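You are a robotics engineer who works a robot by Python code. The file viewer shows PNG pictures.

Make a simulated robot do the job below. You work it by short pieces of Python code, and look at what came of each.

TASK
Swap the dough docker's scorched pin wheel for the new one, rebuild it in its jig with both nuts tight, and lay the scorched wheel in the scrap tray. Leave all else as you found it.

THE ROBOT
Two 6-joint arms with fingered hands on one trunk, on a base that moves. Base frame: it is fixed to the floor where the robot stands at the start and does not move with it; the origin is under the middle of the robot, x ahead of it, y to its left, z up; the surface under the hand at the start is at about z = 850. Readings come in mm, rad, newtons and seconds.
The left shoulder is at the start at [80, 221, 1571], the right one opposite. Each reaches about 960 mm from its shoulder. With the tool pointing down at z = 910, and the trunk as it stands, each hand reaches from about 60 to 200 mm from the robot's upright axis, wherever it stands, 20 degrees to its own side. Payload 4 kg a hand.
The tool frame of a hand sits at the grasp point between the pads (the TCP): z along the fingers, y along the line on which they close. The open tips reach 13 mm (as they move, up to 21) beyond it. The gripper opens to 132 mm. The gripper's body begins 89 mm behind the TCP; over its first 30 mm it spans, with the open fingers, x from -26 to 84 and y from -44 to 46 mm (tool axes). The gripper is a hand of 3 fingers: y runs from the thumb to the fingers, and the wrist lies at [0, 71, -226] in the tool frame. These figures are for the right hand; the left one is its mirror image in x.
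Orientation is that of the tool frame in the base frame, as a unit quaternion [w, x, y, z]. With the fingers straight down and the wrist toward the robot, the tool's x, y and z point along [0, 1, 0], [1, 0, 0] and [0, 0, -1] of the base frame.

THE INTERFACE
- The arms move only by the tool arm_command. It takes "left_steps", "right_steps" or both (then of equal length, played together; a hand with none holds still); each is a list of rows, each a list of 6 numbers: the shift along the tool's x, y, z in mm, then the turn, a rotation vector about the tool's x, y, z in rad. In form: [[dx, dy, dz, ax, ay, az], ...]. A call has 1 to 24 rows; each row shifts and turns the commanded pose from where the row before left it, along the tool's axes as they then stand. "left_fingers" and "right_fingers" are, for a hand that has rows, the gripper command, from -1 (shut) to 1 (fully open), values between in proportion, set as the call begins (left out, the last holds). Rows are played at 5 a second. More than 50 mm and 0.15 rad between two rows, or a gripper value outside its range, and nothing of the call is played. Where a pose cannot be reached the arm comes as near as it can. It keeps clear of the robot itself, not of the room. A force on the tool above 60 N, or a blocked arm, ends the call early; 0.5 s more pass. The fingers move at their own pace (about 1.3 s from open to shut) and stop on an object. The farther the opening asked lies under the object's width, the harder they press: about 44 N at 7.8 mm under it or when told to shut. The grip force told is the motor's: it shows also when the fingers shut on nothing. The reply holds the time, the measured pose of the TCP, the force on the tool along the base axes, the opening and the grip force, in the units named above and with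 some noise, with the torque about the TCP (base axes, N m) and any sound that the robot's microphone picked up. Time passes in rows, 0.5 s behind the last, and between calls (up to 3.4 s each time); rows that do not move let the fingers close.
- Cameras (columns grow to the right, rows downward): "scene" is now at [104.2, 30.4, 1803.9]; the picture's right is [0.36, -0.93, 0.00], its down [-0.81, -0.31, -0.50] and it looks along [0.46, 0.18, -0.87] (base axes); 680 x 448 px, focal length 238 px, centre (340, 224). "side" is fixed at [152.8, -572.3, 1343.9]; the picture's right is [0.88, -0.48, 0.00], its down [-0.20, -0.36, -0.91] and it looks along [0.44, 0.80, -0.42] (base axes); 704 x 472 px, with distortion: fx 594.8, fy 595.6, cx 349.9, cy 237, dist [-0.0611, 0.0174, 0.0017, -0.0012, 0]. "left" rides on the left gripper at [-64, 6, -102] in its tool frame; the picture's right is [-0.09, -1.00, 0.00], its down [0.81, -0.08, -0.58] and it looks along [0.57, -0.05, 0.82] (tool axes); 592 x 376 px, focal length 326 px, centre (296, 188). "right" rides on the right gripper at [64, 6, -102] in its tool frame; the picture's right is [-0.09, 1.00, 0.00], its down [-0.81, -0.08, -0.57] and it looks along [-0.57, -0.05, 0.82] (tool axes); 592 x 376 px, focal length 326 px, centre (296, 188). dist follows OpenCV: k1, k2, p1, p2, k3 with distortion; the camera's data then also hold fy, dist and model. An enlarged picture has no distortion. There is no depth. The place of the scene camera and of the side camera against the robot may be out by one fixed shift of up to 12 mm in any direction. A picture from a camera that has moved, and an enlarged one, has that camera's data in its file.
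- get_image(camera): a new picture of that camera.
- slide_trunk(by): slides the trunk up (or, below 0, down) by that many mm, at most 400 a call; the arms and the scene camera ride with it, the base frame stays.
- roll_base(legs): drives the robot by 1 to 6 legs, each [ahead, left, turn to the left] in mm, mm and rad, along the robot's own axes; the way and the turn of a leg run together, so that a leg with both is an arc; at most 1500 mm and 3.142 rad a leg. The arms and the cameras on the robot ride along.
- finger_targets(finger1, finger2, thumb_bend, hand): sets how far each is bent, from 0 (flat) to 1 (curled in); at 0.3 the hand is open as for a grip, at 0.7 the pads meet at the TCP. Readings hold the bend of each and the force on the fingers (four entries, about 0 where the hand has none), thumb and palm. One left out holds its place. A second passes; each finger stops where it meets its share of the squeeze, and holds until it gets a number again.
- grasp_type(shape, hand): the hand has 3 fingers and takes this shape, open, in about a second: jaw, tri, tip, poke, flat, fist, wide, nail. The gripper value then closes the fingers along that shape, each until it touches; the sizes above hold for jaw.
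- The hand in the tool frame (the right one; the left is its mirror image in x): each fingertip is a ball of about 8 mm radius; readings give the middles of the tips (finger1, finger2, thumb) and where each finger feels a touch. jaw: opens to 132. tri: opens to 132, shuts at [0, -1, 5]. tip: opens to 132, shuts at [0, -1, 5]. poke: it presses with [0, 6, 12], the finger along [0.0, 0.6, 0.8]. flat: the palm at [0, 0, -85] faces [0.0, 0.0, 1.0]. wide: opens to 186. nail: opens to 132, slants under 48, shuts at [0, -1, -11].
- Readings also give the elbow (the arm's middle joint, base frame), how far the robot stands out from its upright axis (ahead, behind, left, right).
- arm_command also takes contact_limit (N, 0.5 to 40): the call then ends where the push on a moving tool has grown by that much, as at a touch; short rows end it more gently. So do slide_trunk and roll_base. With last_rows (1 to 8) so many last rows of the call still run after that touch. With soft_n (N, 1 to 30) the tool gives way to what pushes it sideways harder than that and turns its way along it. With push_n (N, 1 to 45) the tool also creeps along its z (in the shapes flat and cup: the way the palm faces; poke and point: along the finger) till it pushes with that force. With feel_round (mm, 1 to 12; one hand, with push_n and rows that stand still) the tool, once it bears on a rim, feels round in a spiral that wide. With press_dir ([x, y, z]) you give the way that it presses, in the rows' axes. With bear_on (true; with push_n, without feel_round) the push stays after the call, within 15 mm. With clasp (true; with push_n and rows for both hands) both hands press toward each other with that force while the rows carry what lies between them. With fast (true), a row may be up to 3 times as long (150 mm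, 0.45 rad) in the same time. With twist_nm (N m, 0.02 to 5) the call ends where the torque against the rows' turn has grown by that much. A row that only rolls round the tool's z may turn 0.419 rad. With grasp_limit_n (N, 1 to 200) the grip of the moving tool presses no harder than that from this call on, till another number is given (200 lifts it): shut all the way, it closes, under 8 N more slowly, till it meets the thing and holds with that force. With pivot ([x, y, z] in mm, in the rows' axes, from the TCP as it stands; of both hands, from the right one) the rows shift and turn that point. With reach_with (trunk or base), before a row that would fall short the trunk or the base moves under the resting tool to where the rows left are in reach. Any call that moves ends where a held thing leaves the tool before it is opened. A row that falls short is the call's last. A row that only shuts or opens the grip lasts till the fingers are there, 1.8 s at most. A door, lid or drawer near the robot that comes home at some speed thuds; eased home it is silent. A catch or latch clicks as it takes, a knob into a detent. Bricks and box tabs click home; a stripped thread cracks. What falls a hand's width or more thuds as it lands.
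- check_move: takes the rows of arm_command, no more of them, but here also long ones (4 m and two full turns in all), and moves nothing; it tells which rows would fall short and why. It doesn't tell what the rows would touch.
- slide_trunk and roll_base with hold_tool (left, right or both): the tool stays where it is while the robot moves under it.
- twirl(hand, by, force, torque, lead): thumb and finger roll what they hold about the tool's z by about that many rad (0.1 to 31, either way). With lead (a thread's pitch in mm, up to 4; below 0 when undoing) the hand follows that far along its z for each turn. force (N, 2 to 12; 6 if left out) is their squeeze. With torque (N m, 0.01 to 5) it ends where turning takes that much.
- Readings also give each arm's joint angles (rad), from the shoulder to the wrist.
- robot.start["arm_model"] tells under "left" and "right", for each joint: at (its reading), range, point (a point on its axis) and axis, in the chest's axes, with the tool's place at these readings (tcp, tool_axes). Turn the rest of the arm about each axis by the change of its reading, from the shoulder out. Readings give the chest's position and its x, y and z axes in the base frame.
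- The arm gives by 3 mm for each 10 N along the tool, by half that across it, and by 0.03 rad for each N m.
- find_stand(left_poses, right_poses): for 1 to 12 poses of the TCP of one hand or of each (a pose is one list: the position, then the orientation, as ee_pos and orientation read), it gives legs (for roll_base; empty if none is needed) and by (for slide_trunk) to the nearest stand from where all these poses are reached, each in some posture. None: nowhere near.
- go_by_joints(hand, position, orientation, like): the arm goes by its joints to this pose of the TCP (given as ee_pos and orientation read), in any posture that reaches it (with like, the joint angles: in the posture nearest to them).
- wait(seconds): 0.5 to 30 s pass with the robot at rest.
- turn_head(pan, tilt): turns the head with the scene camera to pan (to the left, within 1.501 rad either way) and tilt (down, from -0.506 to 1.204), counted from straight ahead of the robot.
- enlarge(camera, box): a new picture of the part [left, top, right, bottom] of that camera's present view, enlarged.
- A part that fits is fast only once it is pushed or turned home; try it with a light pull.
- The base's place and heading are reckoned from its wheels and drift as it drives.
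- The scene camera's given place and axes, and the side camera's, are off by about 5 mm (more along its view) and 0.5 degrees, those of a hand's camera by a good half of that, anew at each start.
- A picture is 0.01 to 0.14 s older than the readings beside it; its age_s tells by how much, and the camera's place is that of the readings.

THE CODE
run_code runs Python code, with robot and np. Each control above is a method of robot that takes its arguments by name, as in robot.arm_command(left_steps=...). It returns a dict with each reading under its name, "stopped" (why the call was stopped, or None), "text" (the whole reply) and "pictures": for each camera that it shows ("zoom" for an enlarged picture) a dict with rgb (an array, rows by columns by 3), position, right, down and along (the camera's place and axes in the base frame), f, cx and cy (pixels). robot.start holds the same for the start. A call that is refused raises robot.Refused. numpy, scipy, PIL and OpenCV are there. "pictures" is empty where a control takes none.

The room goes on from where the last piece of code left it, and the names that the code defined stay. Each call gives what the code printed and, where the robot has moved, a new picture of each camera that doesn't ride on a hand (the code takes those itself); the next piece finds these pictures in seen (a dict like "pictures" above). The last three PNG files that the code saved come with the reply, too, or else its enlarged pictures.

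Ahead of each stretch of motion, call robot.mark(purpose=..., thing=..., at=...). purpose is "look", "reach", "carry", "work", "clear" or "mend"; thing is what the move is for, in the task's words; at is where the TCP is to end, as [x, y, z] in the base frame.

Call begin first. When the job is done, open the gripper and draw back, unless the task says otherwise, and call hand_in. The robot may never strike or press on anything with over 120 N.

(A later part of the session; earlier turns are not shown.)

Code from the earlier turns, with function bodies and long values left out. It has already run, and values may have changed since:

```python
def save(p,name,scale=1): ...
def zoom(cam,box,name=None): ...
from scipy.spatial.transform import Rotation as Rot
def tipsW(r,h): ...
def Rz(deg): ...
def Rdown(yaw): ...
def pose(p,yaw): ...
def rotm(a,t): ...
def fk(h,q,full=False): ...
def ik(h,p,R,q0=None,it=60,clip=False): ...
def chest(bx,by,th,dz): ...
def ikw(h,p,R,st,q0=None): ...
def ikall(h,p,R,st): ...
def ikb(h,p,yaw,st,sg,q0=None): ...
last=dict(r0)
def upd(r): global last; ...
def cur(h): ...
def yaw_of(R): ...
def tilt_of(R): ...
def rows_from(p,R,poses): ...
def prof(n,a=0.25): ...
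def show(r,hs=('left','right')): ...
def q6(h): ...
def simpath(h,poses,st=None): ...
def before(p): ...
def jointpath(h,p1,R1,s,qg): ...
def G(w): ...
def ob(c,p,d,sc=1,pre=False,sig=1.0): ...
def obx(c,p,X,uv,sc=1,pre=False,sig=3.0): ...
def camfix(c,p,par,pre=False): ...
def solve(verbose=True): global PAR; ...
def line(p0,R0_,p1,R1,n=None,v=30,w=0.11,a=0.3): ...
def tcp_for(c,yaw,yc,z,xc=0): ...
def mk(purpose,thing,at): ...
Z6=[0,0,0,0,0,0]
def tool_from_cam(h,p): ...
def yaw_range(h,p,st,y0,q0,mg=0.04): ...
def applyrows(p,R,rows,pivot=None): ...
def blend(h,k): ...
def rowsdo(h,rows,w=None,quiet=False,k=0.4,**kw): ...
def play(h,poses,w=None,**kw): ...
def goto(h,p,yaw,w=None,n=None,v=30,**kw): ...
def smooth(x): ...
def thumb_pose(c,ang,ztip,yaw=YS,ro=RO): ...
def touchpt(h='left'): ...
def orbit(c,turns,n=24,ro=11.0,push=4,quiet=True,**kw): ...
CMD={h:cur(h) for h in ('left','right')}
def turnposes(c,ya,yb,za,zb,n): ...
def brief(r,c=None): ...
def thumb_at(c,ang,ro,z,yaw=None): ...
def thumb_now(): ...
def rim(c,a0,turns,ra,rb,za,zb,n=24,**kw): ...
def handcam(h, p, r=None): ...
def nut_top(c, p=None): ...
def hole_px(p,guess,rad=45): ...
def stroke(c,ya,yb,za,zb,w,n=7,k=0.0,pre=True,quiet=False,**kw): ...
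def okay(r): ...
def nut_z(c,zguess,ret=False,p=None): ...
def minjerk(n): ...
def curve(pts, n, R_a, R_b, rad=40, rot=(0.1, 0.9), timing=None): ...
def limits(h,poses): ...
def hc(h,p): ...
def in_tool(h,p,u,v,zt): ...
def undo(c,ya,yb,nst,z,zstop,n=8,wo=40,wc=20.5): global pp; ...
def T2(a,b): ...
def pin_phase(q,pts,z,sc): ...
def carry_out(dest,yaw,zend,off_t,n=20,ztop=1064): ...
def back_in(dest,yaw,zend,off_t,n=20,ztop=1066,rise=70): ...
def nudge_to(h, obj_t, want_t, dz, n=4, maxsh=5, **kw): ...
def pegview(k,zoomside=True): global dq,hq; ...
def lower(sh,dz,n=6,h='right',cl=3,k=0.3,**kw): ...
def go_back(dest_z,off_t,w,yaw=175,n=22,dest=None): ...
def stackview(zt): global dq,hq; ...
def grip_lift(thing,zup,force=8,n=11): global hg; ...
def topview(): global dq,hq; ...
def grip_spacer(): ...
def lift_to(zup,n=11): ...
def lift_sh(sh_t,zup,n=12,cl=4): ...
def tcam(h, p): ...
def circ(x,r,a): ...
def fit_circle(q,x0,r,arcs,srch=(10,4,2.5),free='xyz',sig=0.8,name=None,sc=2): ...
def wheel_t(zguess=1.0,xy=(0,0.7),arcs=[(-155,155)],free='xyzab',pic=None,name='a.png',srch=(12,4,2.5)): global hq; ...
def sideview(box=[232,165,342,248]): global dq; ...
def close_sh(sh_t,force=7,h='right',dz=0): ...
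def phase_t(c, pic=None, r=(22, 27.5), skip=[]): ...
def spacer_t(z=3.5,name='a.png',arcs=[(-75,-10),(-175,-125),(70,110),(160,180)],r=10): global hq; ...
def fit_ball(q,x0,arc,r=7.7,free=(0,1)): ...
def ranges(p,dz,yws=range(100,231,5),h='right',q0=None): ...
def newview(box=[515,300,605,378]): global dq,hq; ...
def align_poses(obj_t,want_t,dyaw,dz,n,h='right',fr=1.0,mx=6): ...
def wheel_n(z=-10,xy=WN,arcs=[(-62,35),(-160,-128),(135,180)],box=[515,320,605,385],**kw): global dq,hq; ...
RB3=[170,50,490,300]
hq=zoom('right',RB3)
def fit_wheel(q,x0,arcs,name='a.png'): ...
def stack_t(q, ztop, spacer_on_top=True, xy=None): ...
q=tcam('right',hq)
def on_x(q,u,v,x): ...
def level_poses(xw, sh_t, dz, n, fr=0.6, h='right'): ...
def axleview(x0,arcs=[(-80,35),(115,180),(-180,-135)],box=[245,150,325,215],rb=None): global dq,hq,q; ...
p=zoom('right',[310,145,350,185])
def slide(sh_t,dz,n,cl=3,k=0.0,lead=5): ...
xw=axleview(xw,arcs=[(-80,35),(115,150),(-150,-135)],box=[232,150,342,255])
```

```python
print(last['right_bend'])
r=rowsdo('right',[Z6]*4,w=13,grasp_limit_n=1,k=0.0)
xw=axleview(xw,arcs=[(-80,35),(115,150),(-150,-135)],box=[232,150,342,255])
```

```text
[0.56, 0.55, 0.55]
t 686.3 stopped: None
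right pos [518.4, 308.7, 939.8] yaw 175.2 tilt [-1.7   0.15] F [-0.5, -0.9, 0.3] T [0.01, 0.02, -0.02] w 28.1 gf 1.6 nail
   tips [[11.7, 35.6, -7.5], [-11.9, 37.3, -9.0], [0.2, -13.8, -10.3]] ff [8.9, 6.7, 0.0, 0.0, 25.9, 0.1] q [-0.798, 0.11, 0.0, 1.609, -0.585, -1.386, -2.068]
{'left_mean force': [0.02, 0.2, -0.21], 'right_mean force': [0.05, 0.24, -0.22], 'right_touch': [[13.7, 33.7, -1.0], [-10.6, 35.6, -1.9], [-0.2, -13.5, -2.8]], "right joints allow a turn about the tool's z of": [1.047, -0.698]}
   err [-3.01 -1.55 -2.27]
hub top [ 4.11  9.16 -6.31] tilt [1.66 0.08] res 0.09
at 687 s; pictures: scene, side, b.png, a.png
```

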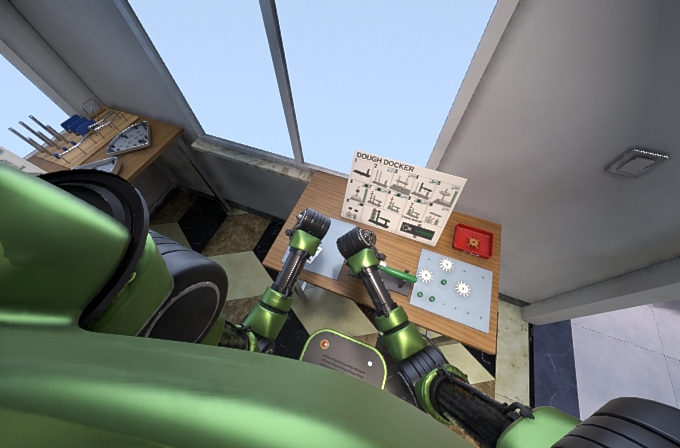

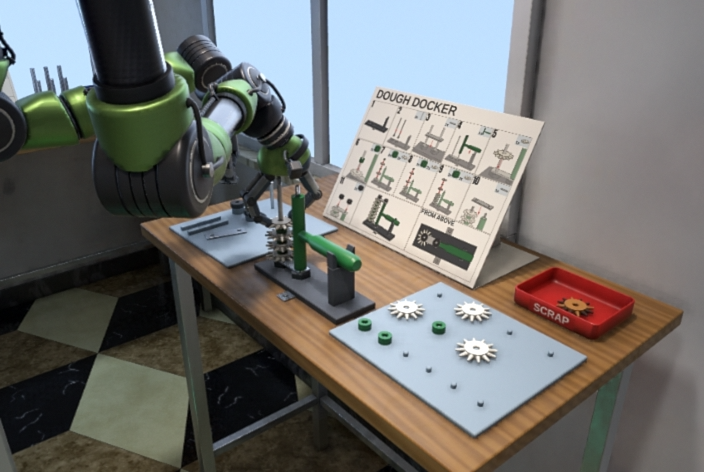

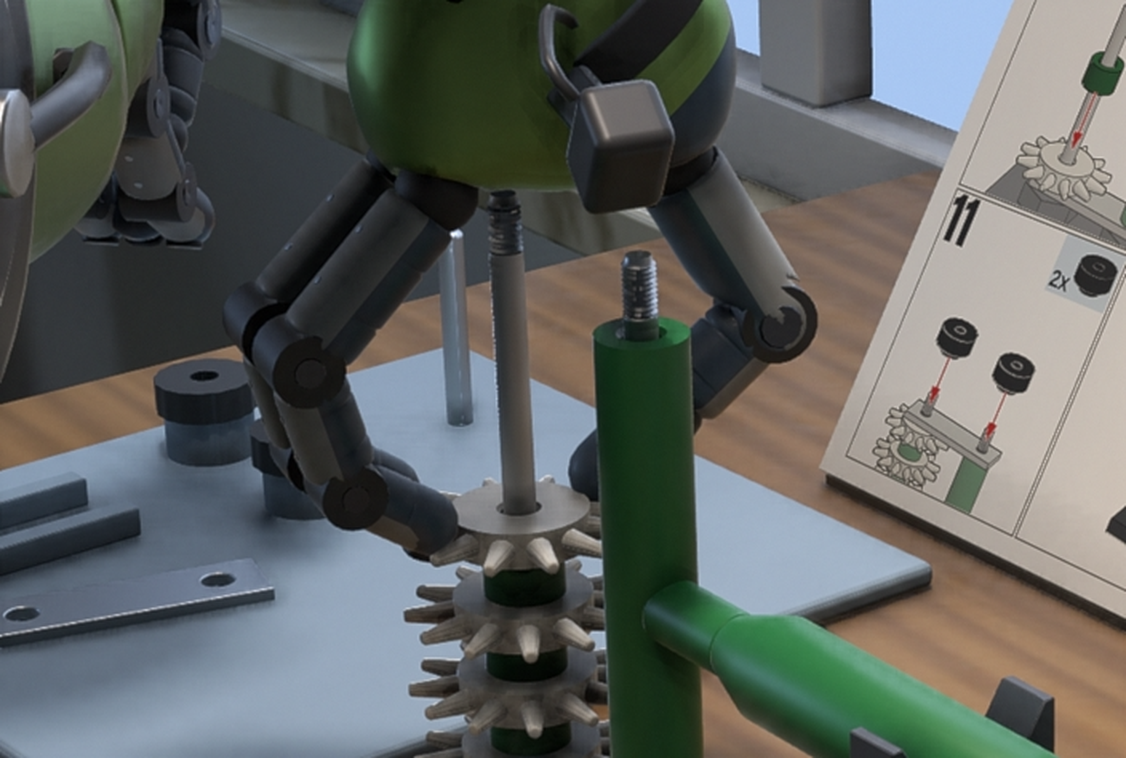

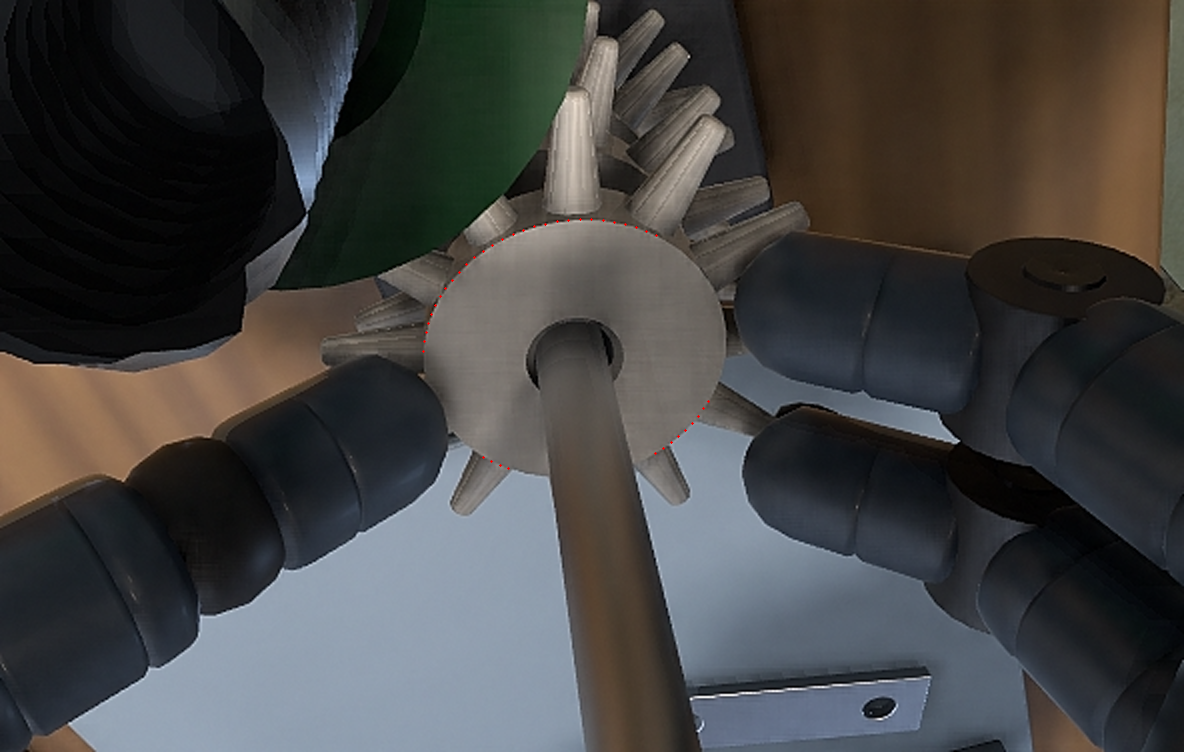

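```python
for i in range(3):
    r=upd(robot.wait(seconds=3));print(r['time_s'],r['right_finger_force'],r['right_finger forces'],r['right_fingertips'],r.get('right_mean force'),r.get('right_touch'))
xw=axleview(xw,arcs=[(-80,35),(115,150),(-150,-135)],box=[232,150,342,255])
```

```text
691.5 1.1 [8.9, 6.6, 0.1, 0.0, 25.8, 0.0] [[11.7, 35.6, -7.5], [-11.9, 37.3, -9.0], [0.2, -13.8, -10.3]] [0.07, 0.14, -0.24] [[12.6, 33.4, -1.6], [-10.1, 35.0, -1.6], [-0.7, -12.8, -2.5]]
694.6 1.0 [9.0, 6.5, 0.1, 0.1, 25.8, 0.0] [[11.7, 35.6, -7.5], [-11.9, 37.3, -9.0], [0.2, -13.8, -10.3]] [0.16, 0.14, -0.12] [[13.1, 33.2, -0.3], [-10.4, 34.0, -2.1], [-0.7, -13.1, -2.7]]
697.6 0.6 [9.0, 6.7, 0.1, 0.0, 25.7, 0.0] [[11.7, 35.6, -7.5], [-11.9, 37.3, -9.0], [0.2, -13.8, -10.3]] [0.18, 0.08, -0.18] [[13.0, 32.9, -0.3], [-9.5, 35.2, -2.3], [-0.8, -13.5, -3.7]]
hub top [ 4.07  9.17 -6.24] tilt [1.63 0.03] res 0.09
at 698 s; pictures: scene, side, b.png, a.png
```

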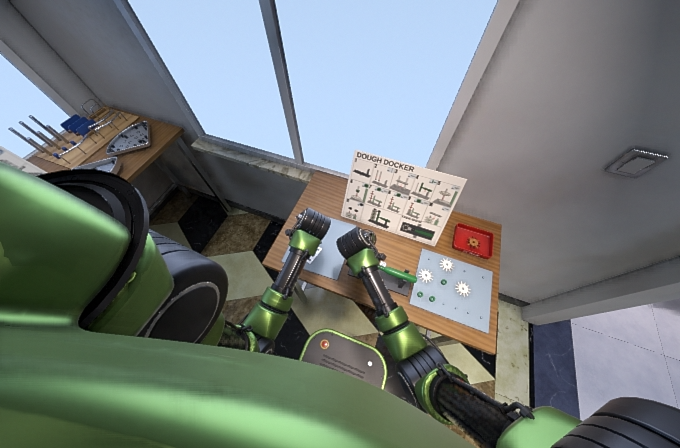

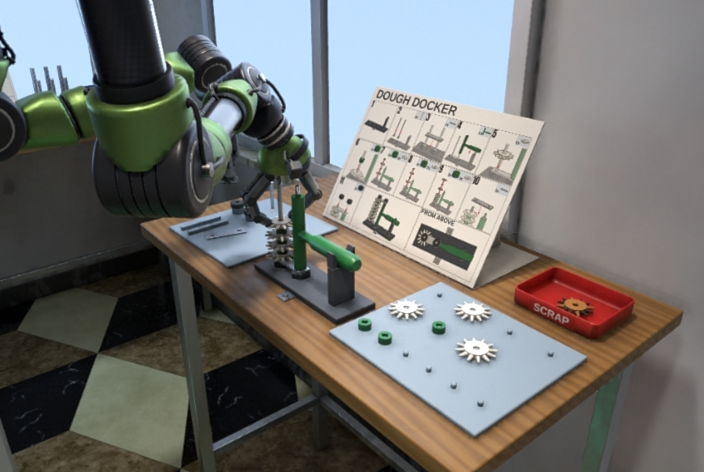

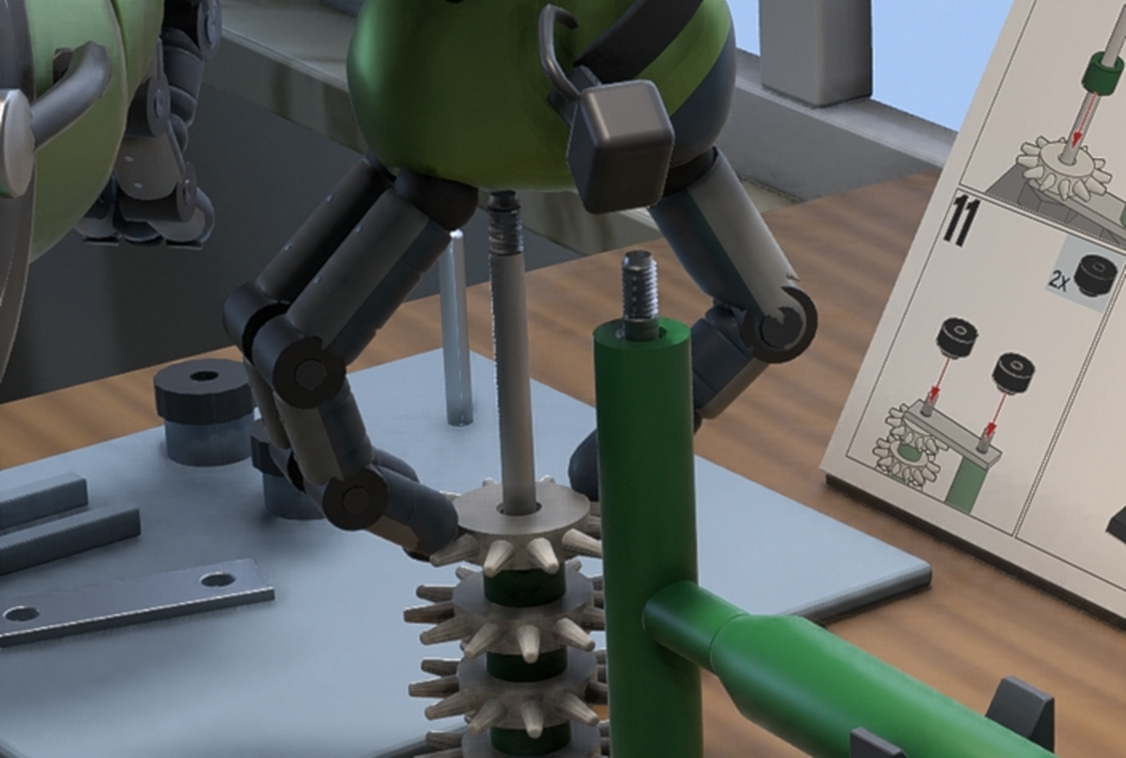

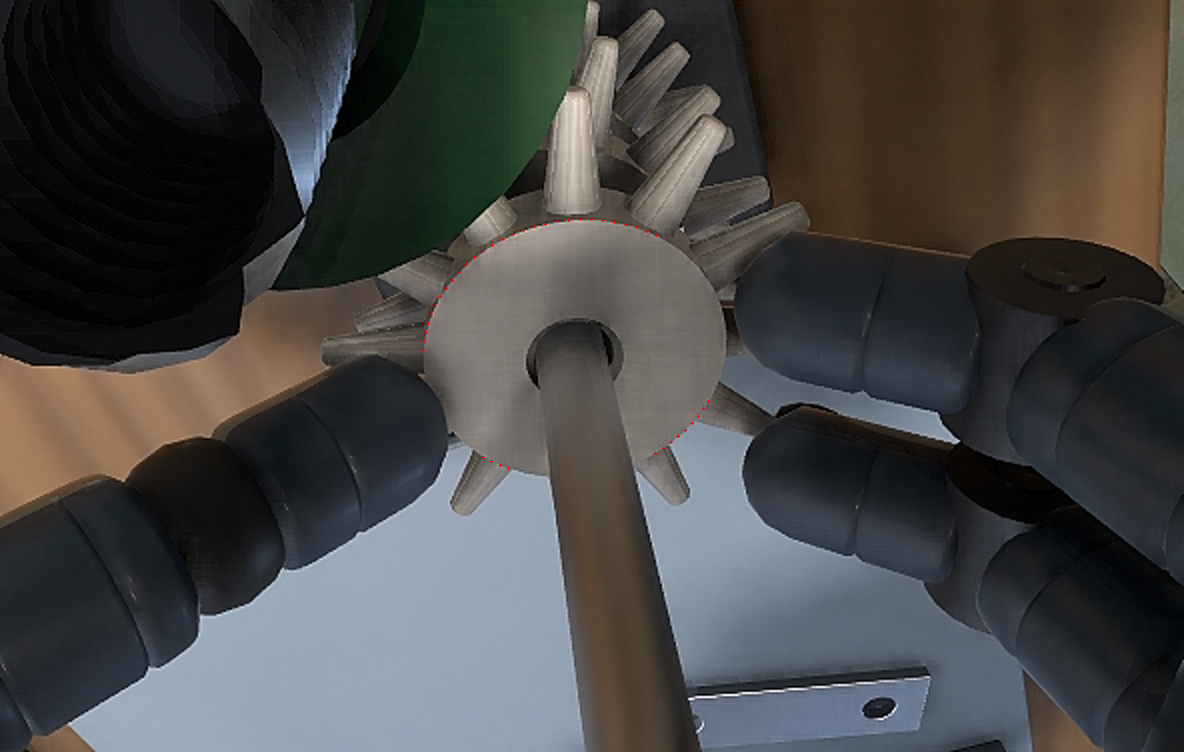

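```python
mk('clear','new pin wheel',[518.5,308.7,1060])
r=rowsdo('right',[Z6]*2,w=20,k=0.0)
xw=axleview(xw,arcs=[(-80,35),(115,150),(-150,-135)],box=[232,150,342,255])
```

```text
t 698.4 stopped: None
right pos [518.4, 308.7, 939.8] yaw 175.2 tilt [-1.7   0.15] F [0.8, 0.7, 0.1] T [0.01, 0.0, 0.01] w 28.1 gf 1.1 nail
   tips [[11.7, 35.6, -7.5], [-11.9, 37.3, -9.0], [0.2, -13.8, -10.3]] ff [8.9, 6.6, 0.0, 0.0, 25.8, 0.1] q [-0.798, 0.11, 0.0, 1.609, -0.585, -1.386, -2.068]
{'left_mean force': [-0.45, 0.12, 0.31], 'right_mean force': [0.06, 0.1, -0.07], 'right_touch': [[13.3, 33.1, -1.2], [-10.0, 34.9, -1.8], [-1.2, -12.9, -3.2]], "right joints allow a turn about the tool's z of": [1.047, -0.698]}
   err [-3.01 -1.55 -2.27]
hub top [ 4.08  9.16 -6.26] tilt [1.66 0.05] res 0.08
at 699 s; pictures: scene, side, b.png, a.png
```

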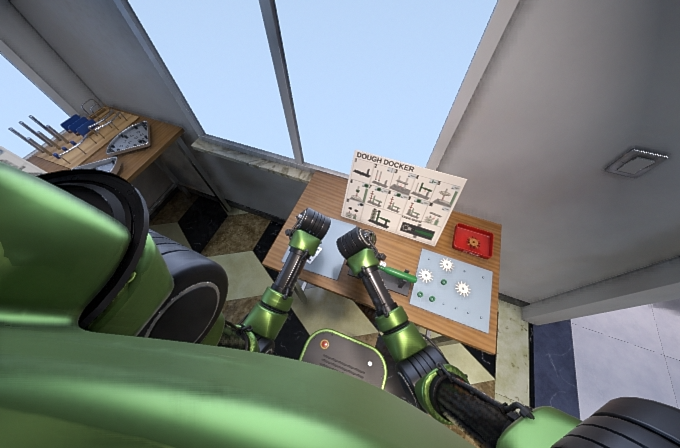

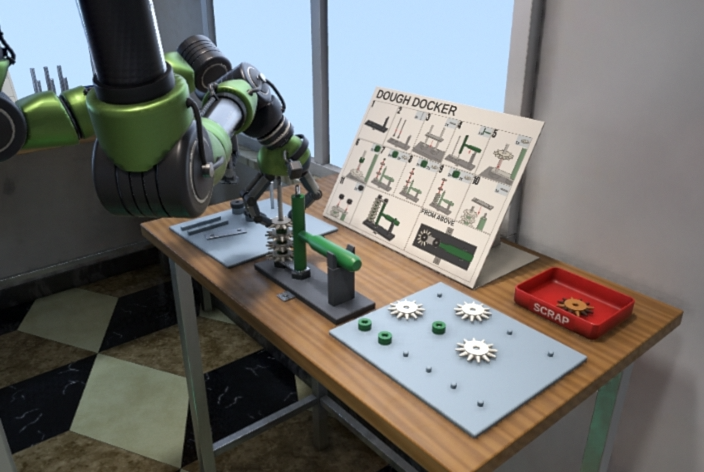

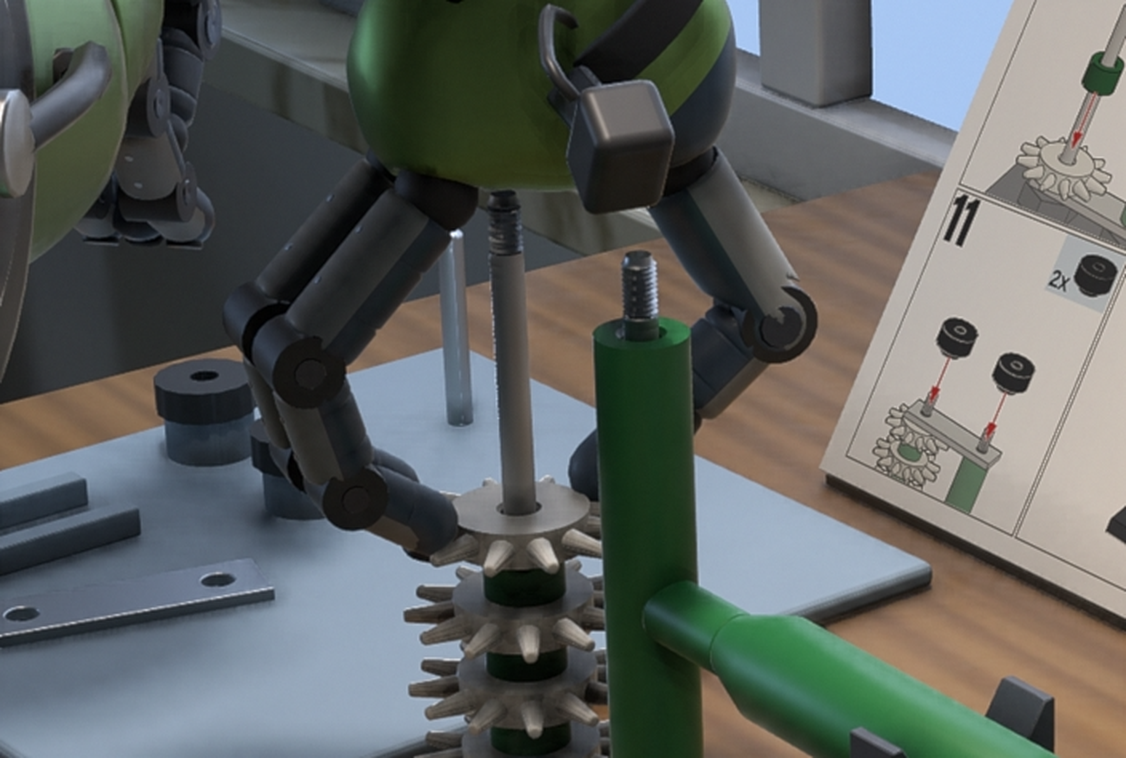

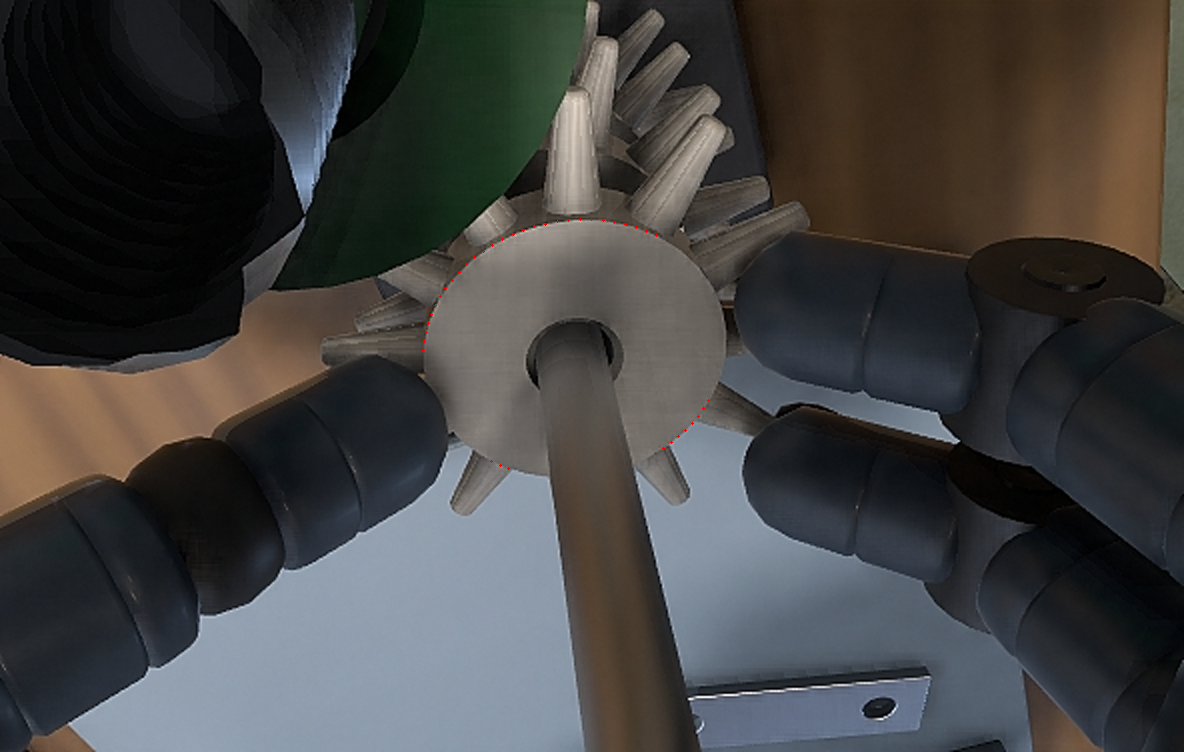

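```python
mk('work','new pin wheel',[518.4,308.7,935])
r=slide((0,-0.3),-6.0,5,cl=10,lead=2)
xw=axleview(xw,arcs=[(-60,35),(115,150),(-150,-135)],box=[232,150,342,255])
```

```text
t 700.0 stopped: None
right pos [519.3, 309.5, 936.5] yaw 175.2 tilt [-1.61  0.23] F [-0.7, -0.6, 7.5] T [-0.01, 0.13, -0.02] w 28.5 gf 0.7 nail
   tips [[12.1, 36.3, -9.5], [-11.9, 37.3, -9.0], [0.6, -13.3, -11.3]] ff [7.9, 7.2, 0.0, 0.1, 23.8, 0.0] q [-0.794, 0.112, 0.0, 1.599, -0.583, -1.375, -2.065]
{'right_touch': [[11.5, 33.3, -2.3], [-9.4, 34.5, -2.3], [-1.4, -12.6, -2.7]], "right joints allow a turn about the tool's z of": [1.047, -0.698]}
   err [-2.41 -0.73  0.43]
hub top [ 4.22  9.68 -6.92] tilt [1.89 0.54] res 0.10
at 700 s; pictures: scene, side, b.png, a.png
```

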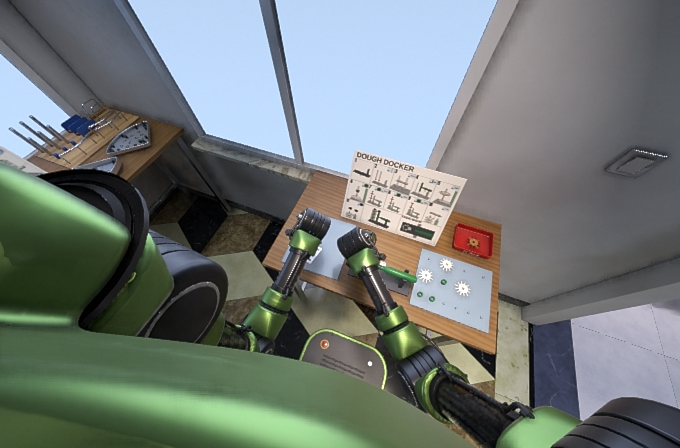

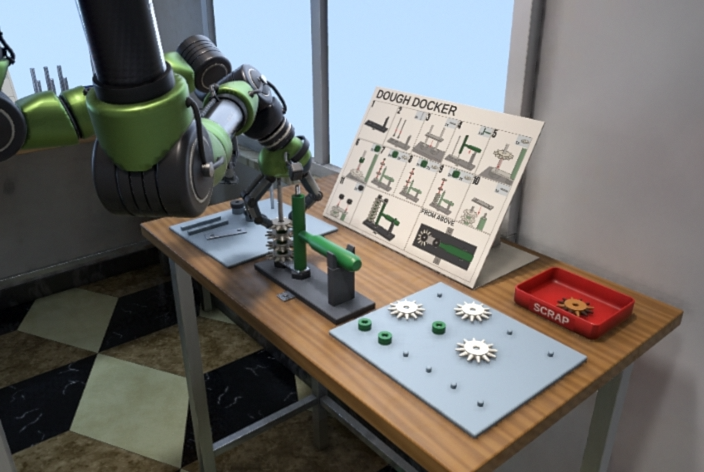

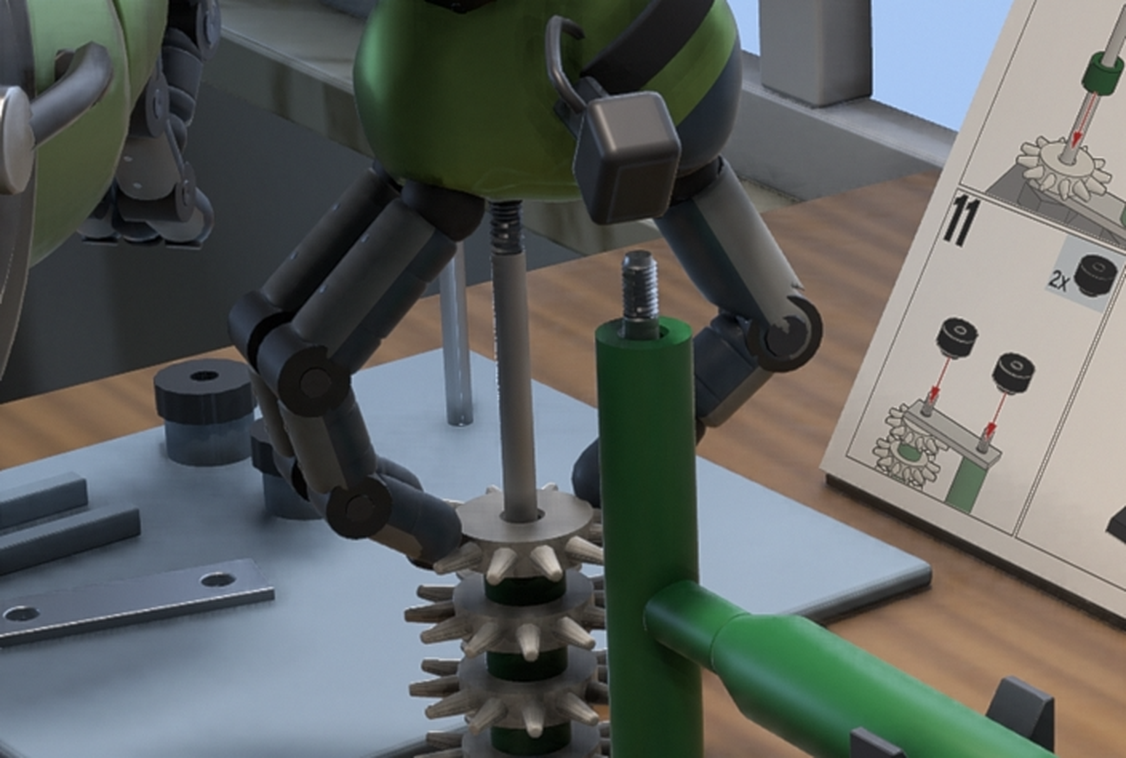

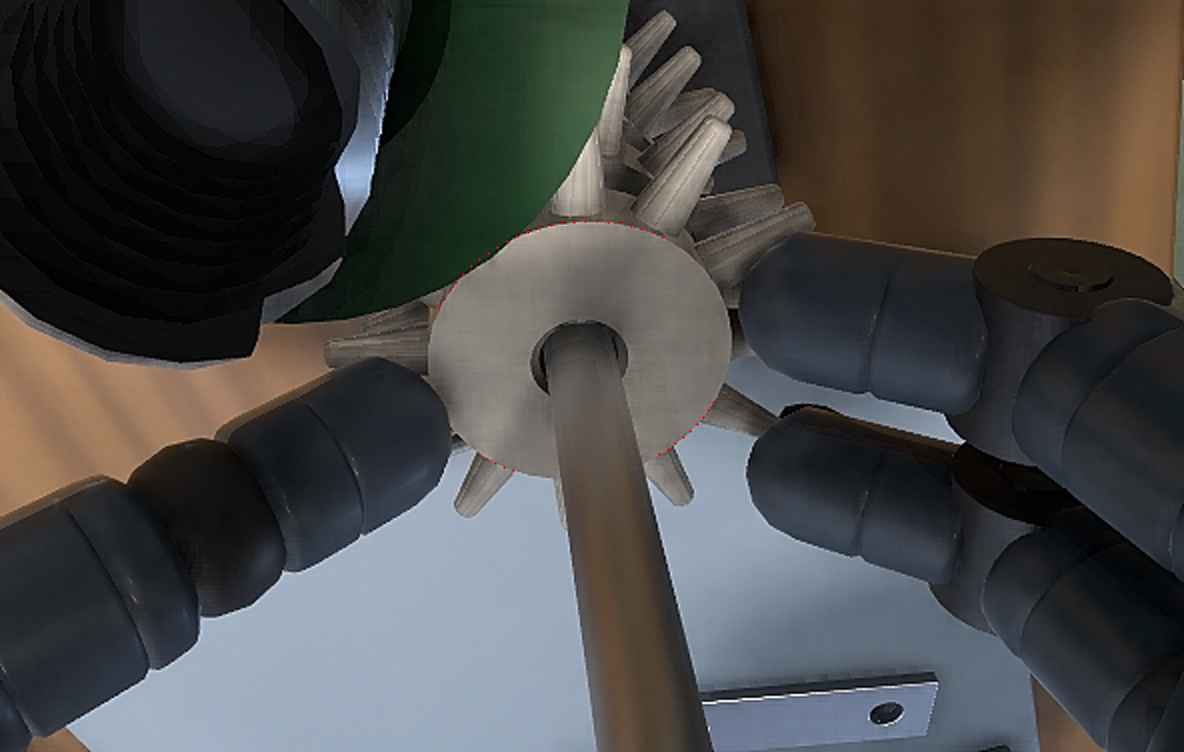

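```python
r=slide((0,0),-4.5,4,cl=14,lead=2)
xw=axleview(xw,arcs=[(-20,35),(-80,-55),(115,150),(-150,-135)],box=[232,150,342,255])
```

```text
t 703.4 stopped: None
right pos [520.2, 310.7, 936.3] yaw 175.2 tilt [-1.69  0.31] F [-0.2, -2.3, 14.0] T [-0.07, 0.22, 0.05] w 28.5 gf 1.1 nail
   tips [[12.1, 36.3, -9.5], [-12.4, 39.5, -8.8], [0.6, -13.3, -11.3]] ff [9.2, 8.2, 0.0, 0.1, 25.5, 0.0] q [-0.794, 0.117, 0.0, 1.59, -0.581, -1.372, -2.065]
{'right_touch': [[11.4, 34.6, -2.3], [-9.1, 35.5, -2.4], [-0.3, -12.1, -3.5]], "right joints allow a turn about the tool's z of": [1.047, -0.698]}
   err [-1.51  0.47  4.73]
hub top [ 4.15 10.22 -7.45] tilt [2.31 0.93] res 0.10
at 704 s; pictures: scene, side, b.png, a.png
```

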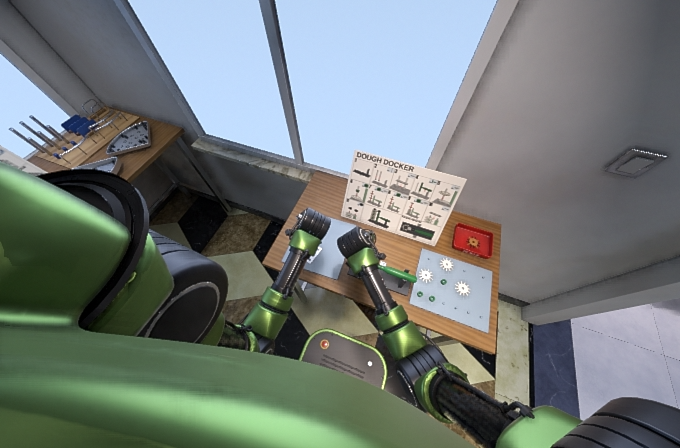

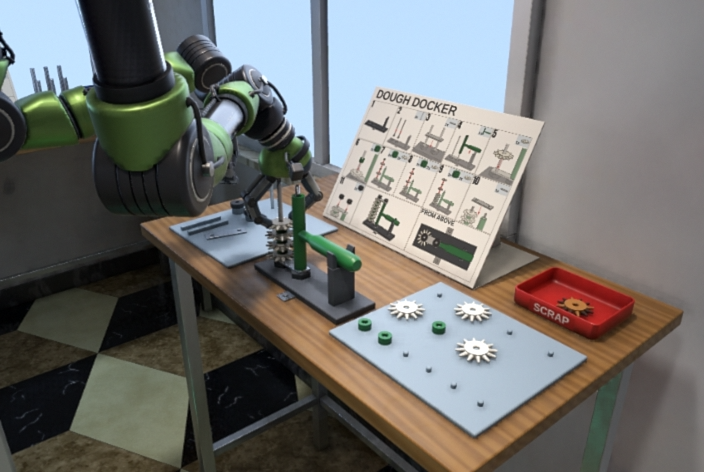

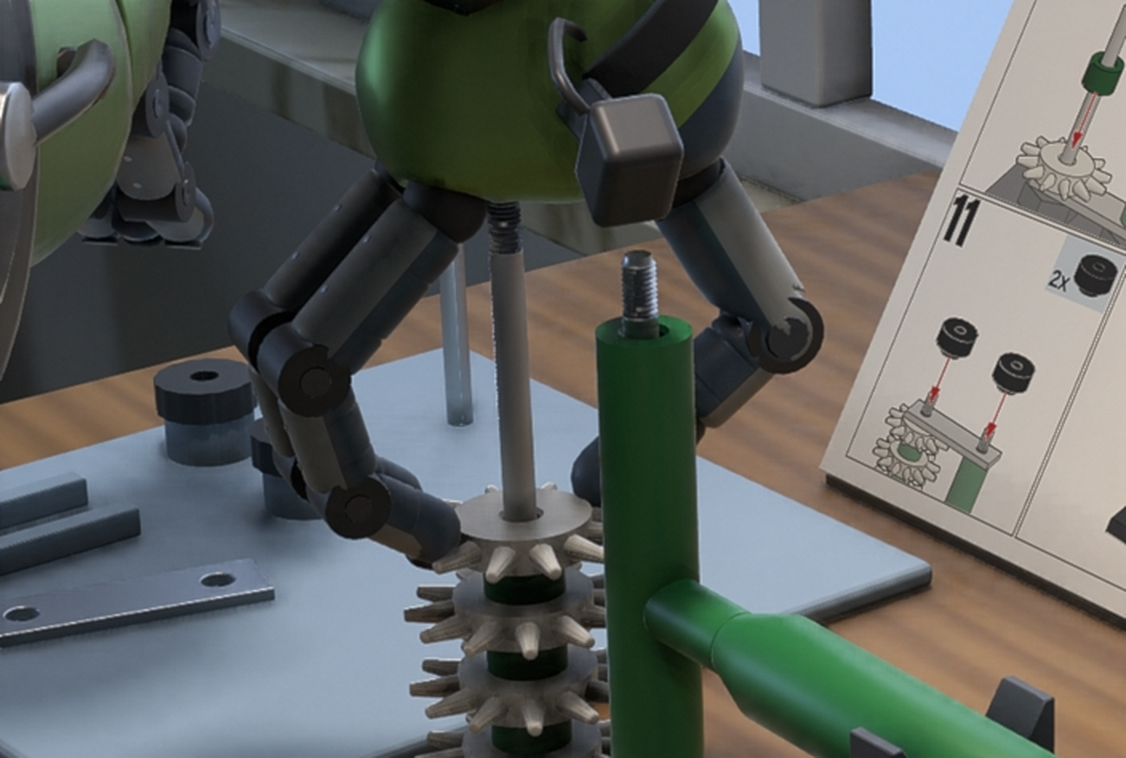

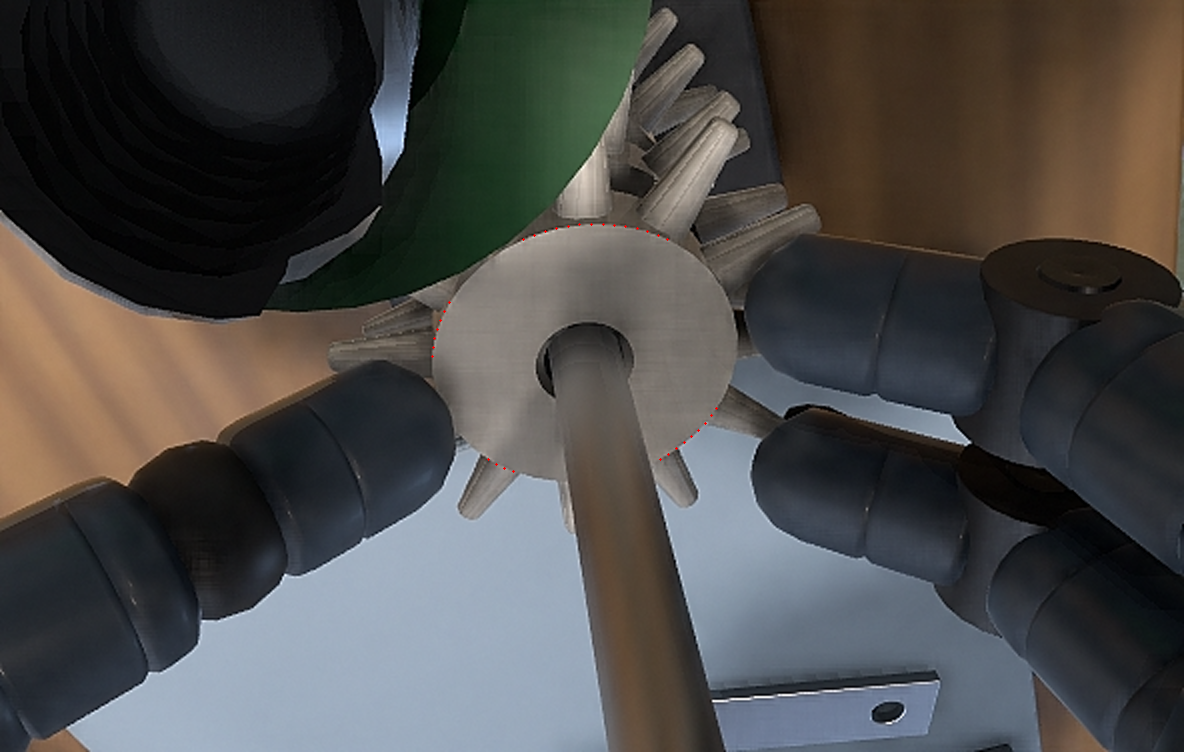

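```python
r=slide((0,0),6.3,3,cl=40,lead=2)
mk('clear','new pin wheel',[518.5,308.7,1060])
r=rowsdo('right',[Z6]*2,w=56,k=0.0)
xw=axleview([4.1,9.2,-6.5,0.03,0],arcs=[(-20,35),(-100,-55),(115,150),(-150,-100)],box=[232,150,342,255])
```

```text
t 706.6 stopped: None
right pos [518.2, 311.4, 936.2] yaw 175.2 tilt [-1.69  0.31] F [-0.2, -0.2, 3.5] T [-0.01, 0.02, -0.02] w 28.4 gf 1.1 nail
   tips [[12.1, 36.3, -9.5], [-12.1, 37.9, -9.1], [0.6, -13.3, -11.3]] ff [9.0, 6.9, 0.0, 0.1, 23.3, 0.0] q [-0.794, 0.113, 0.0, 1.597, -0.579, -1.375, -2.066]
{'right_touch': [[12.5, 34.4, -2.4], [-9.6, 35.1, -2.0], [-1.0, -13.4, -4.1]], "right joints allow a turn about the tool's z of": [1.047, -0.698]}
   err [-3.51  1.17 -1.67]
t 707.8 stopped: None
right pos [519.2, 310.3, 938.1] yaw 175.2 tilt [-2.01  0.33] F [-0.9, 1.1, 6.3] T [0.02, 0.2, 0.0] w 55.8 gf 0.1 nail
   tips [[12.6, 37.5, -5.0], [-12.5, 38.0, -5.2], [0.2, -36.7, -6.9]] ff [2.3, 4.3, 0.0, 0.0, 0.0, 0.1] q [-0.794, 0.113, 0.0, 1.599, -0.576, -1.377, -2.068]
{'left_mean force': [-0.21, -0.01, 0.19], 'right_mean force': [-0.73, 0.15, 4.96], 'right_touch': [[12.0, 33.9, -0.3], [-10.5, 34.1, 1.2], None], "right joints allow a turn about the tool's z of": [1.047, -0.698]}
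   err [-2.51  0.07  0.23]
hub top [ 5.22 10.03 -7.47] tilt [10.48  3.1 ] res 0.10
at 708 s; pictures: scene, side, b.png, a.png
```

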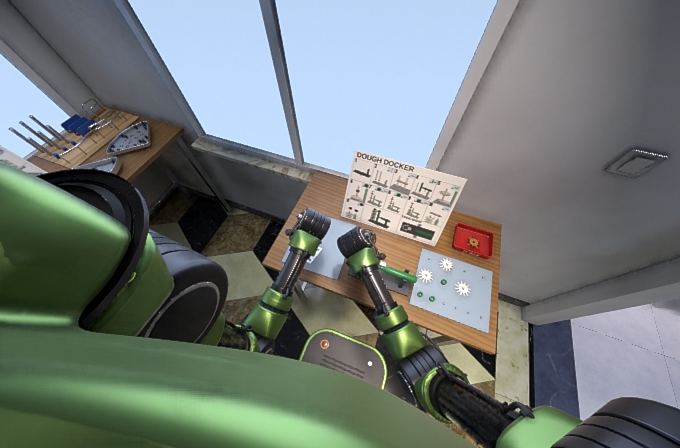

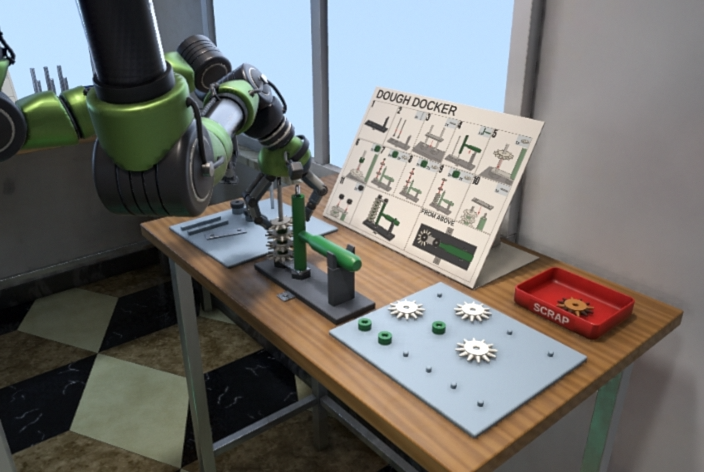

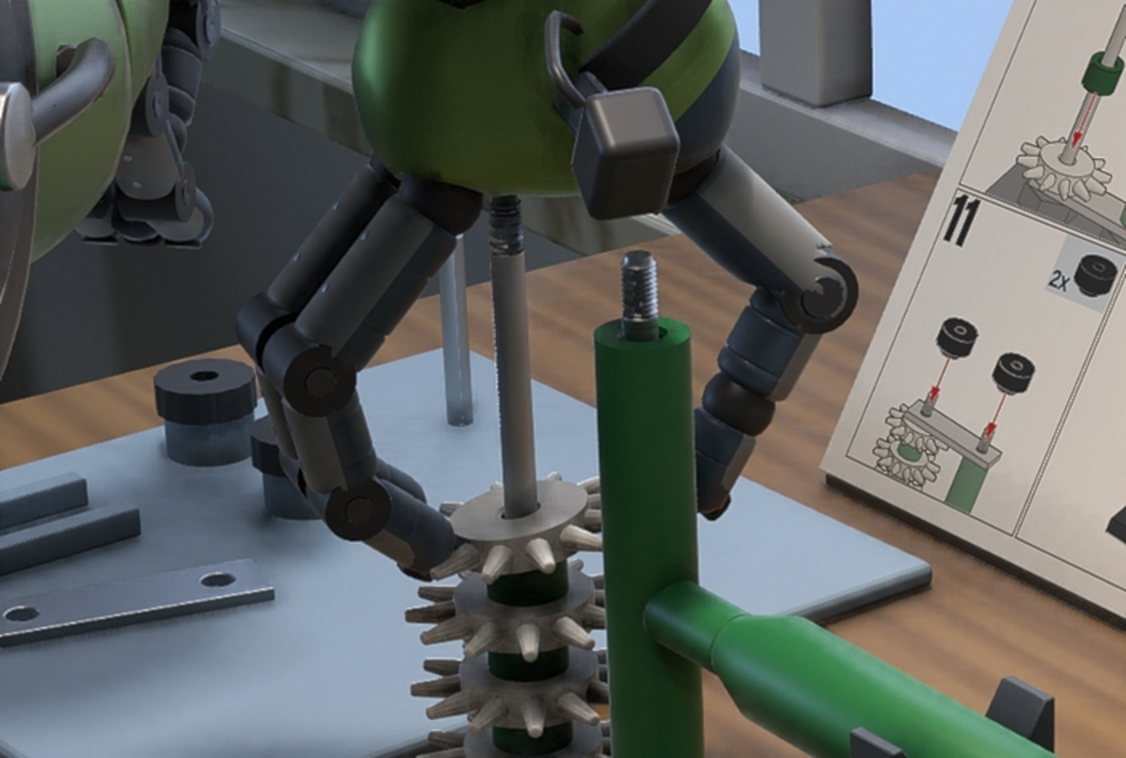

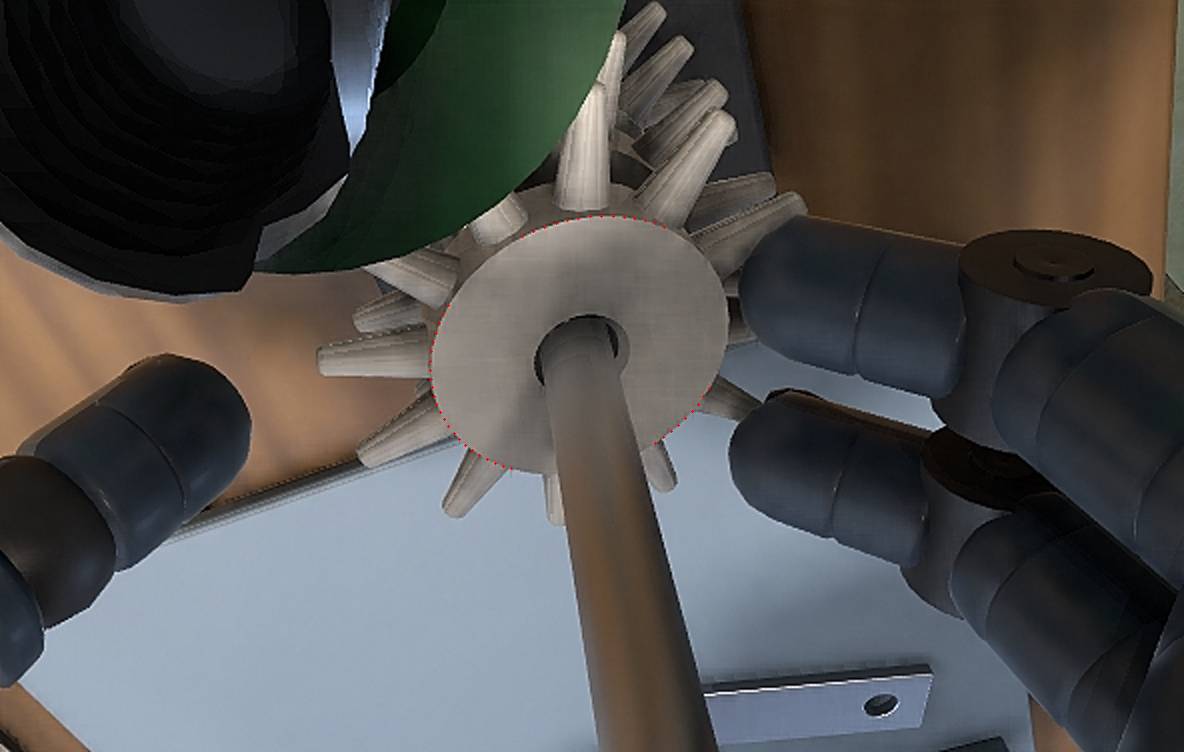

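```python
CMD['right']=(np.array([519.0,310.0,936.5]),CMD['right'][1])
p0,R_=CMD['right'];yv=R_@np.array([0,1.,0]);yv[2]=0
poses=[(p0+yv*a+[0,0,b],R_) for a,b in ((0.2,1.5),(1.0,4.5),(2.5,8),(4,12),(5,17),(5,22),(5,25))]
r=play('right',poses,k=0.3)
hq=zoom('right',RB3);save(hq,'a.png',2);dq=zoom('side',[232,150,342,290]);save(dq,'b.png',1.6)
```

```text
t 711.9 stopped: None
right pos [515.1, 310.6, 959.5] yaw 175.2 tilt [-1.77  0.24] F [-0.7, -0.7, -1.4] T [-0.01, 0.02, -0.02] w 55.6 gf 0.1 nail
   tips [[12.6, 35.8, -4.8], [-11.5, 35.6, -6.3], [0.2, -36.7, -6.9]] ff [0.0, 0.1, 0.0, 0.0, 0.0, 0.1] q [-0.805, 0.11, 0.0, 1.67, -0.578, -1.438, -2.096]
{"right joints allow a turn about the tool's z of": [0.698, -0.698]}
   err [ 1.08  0.17 -2.  ]
at 713 s; pictures: scene, side, a.png, b.png
```

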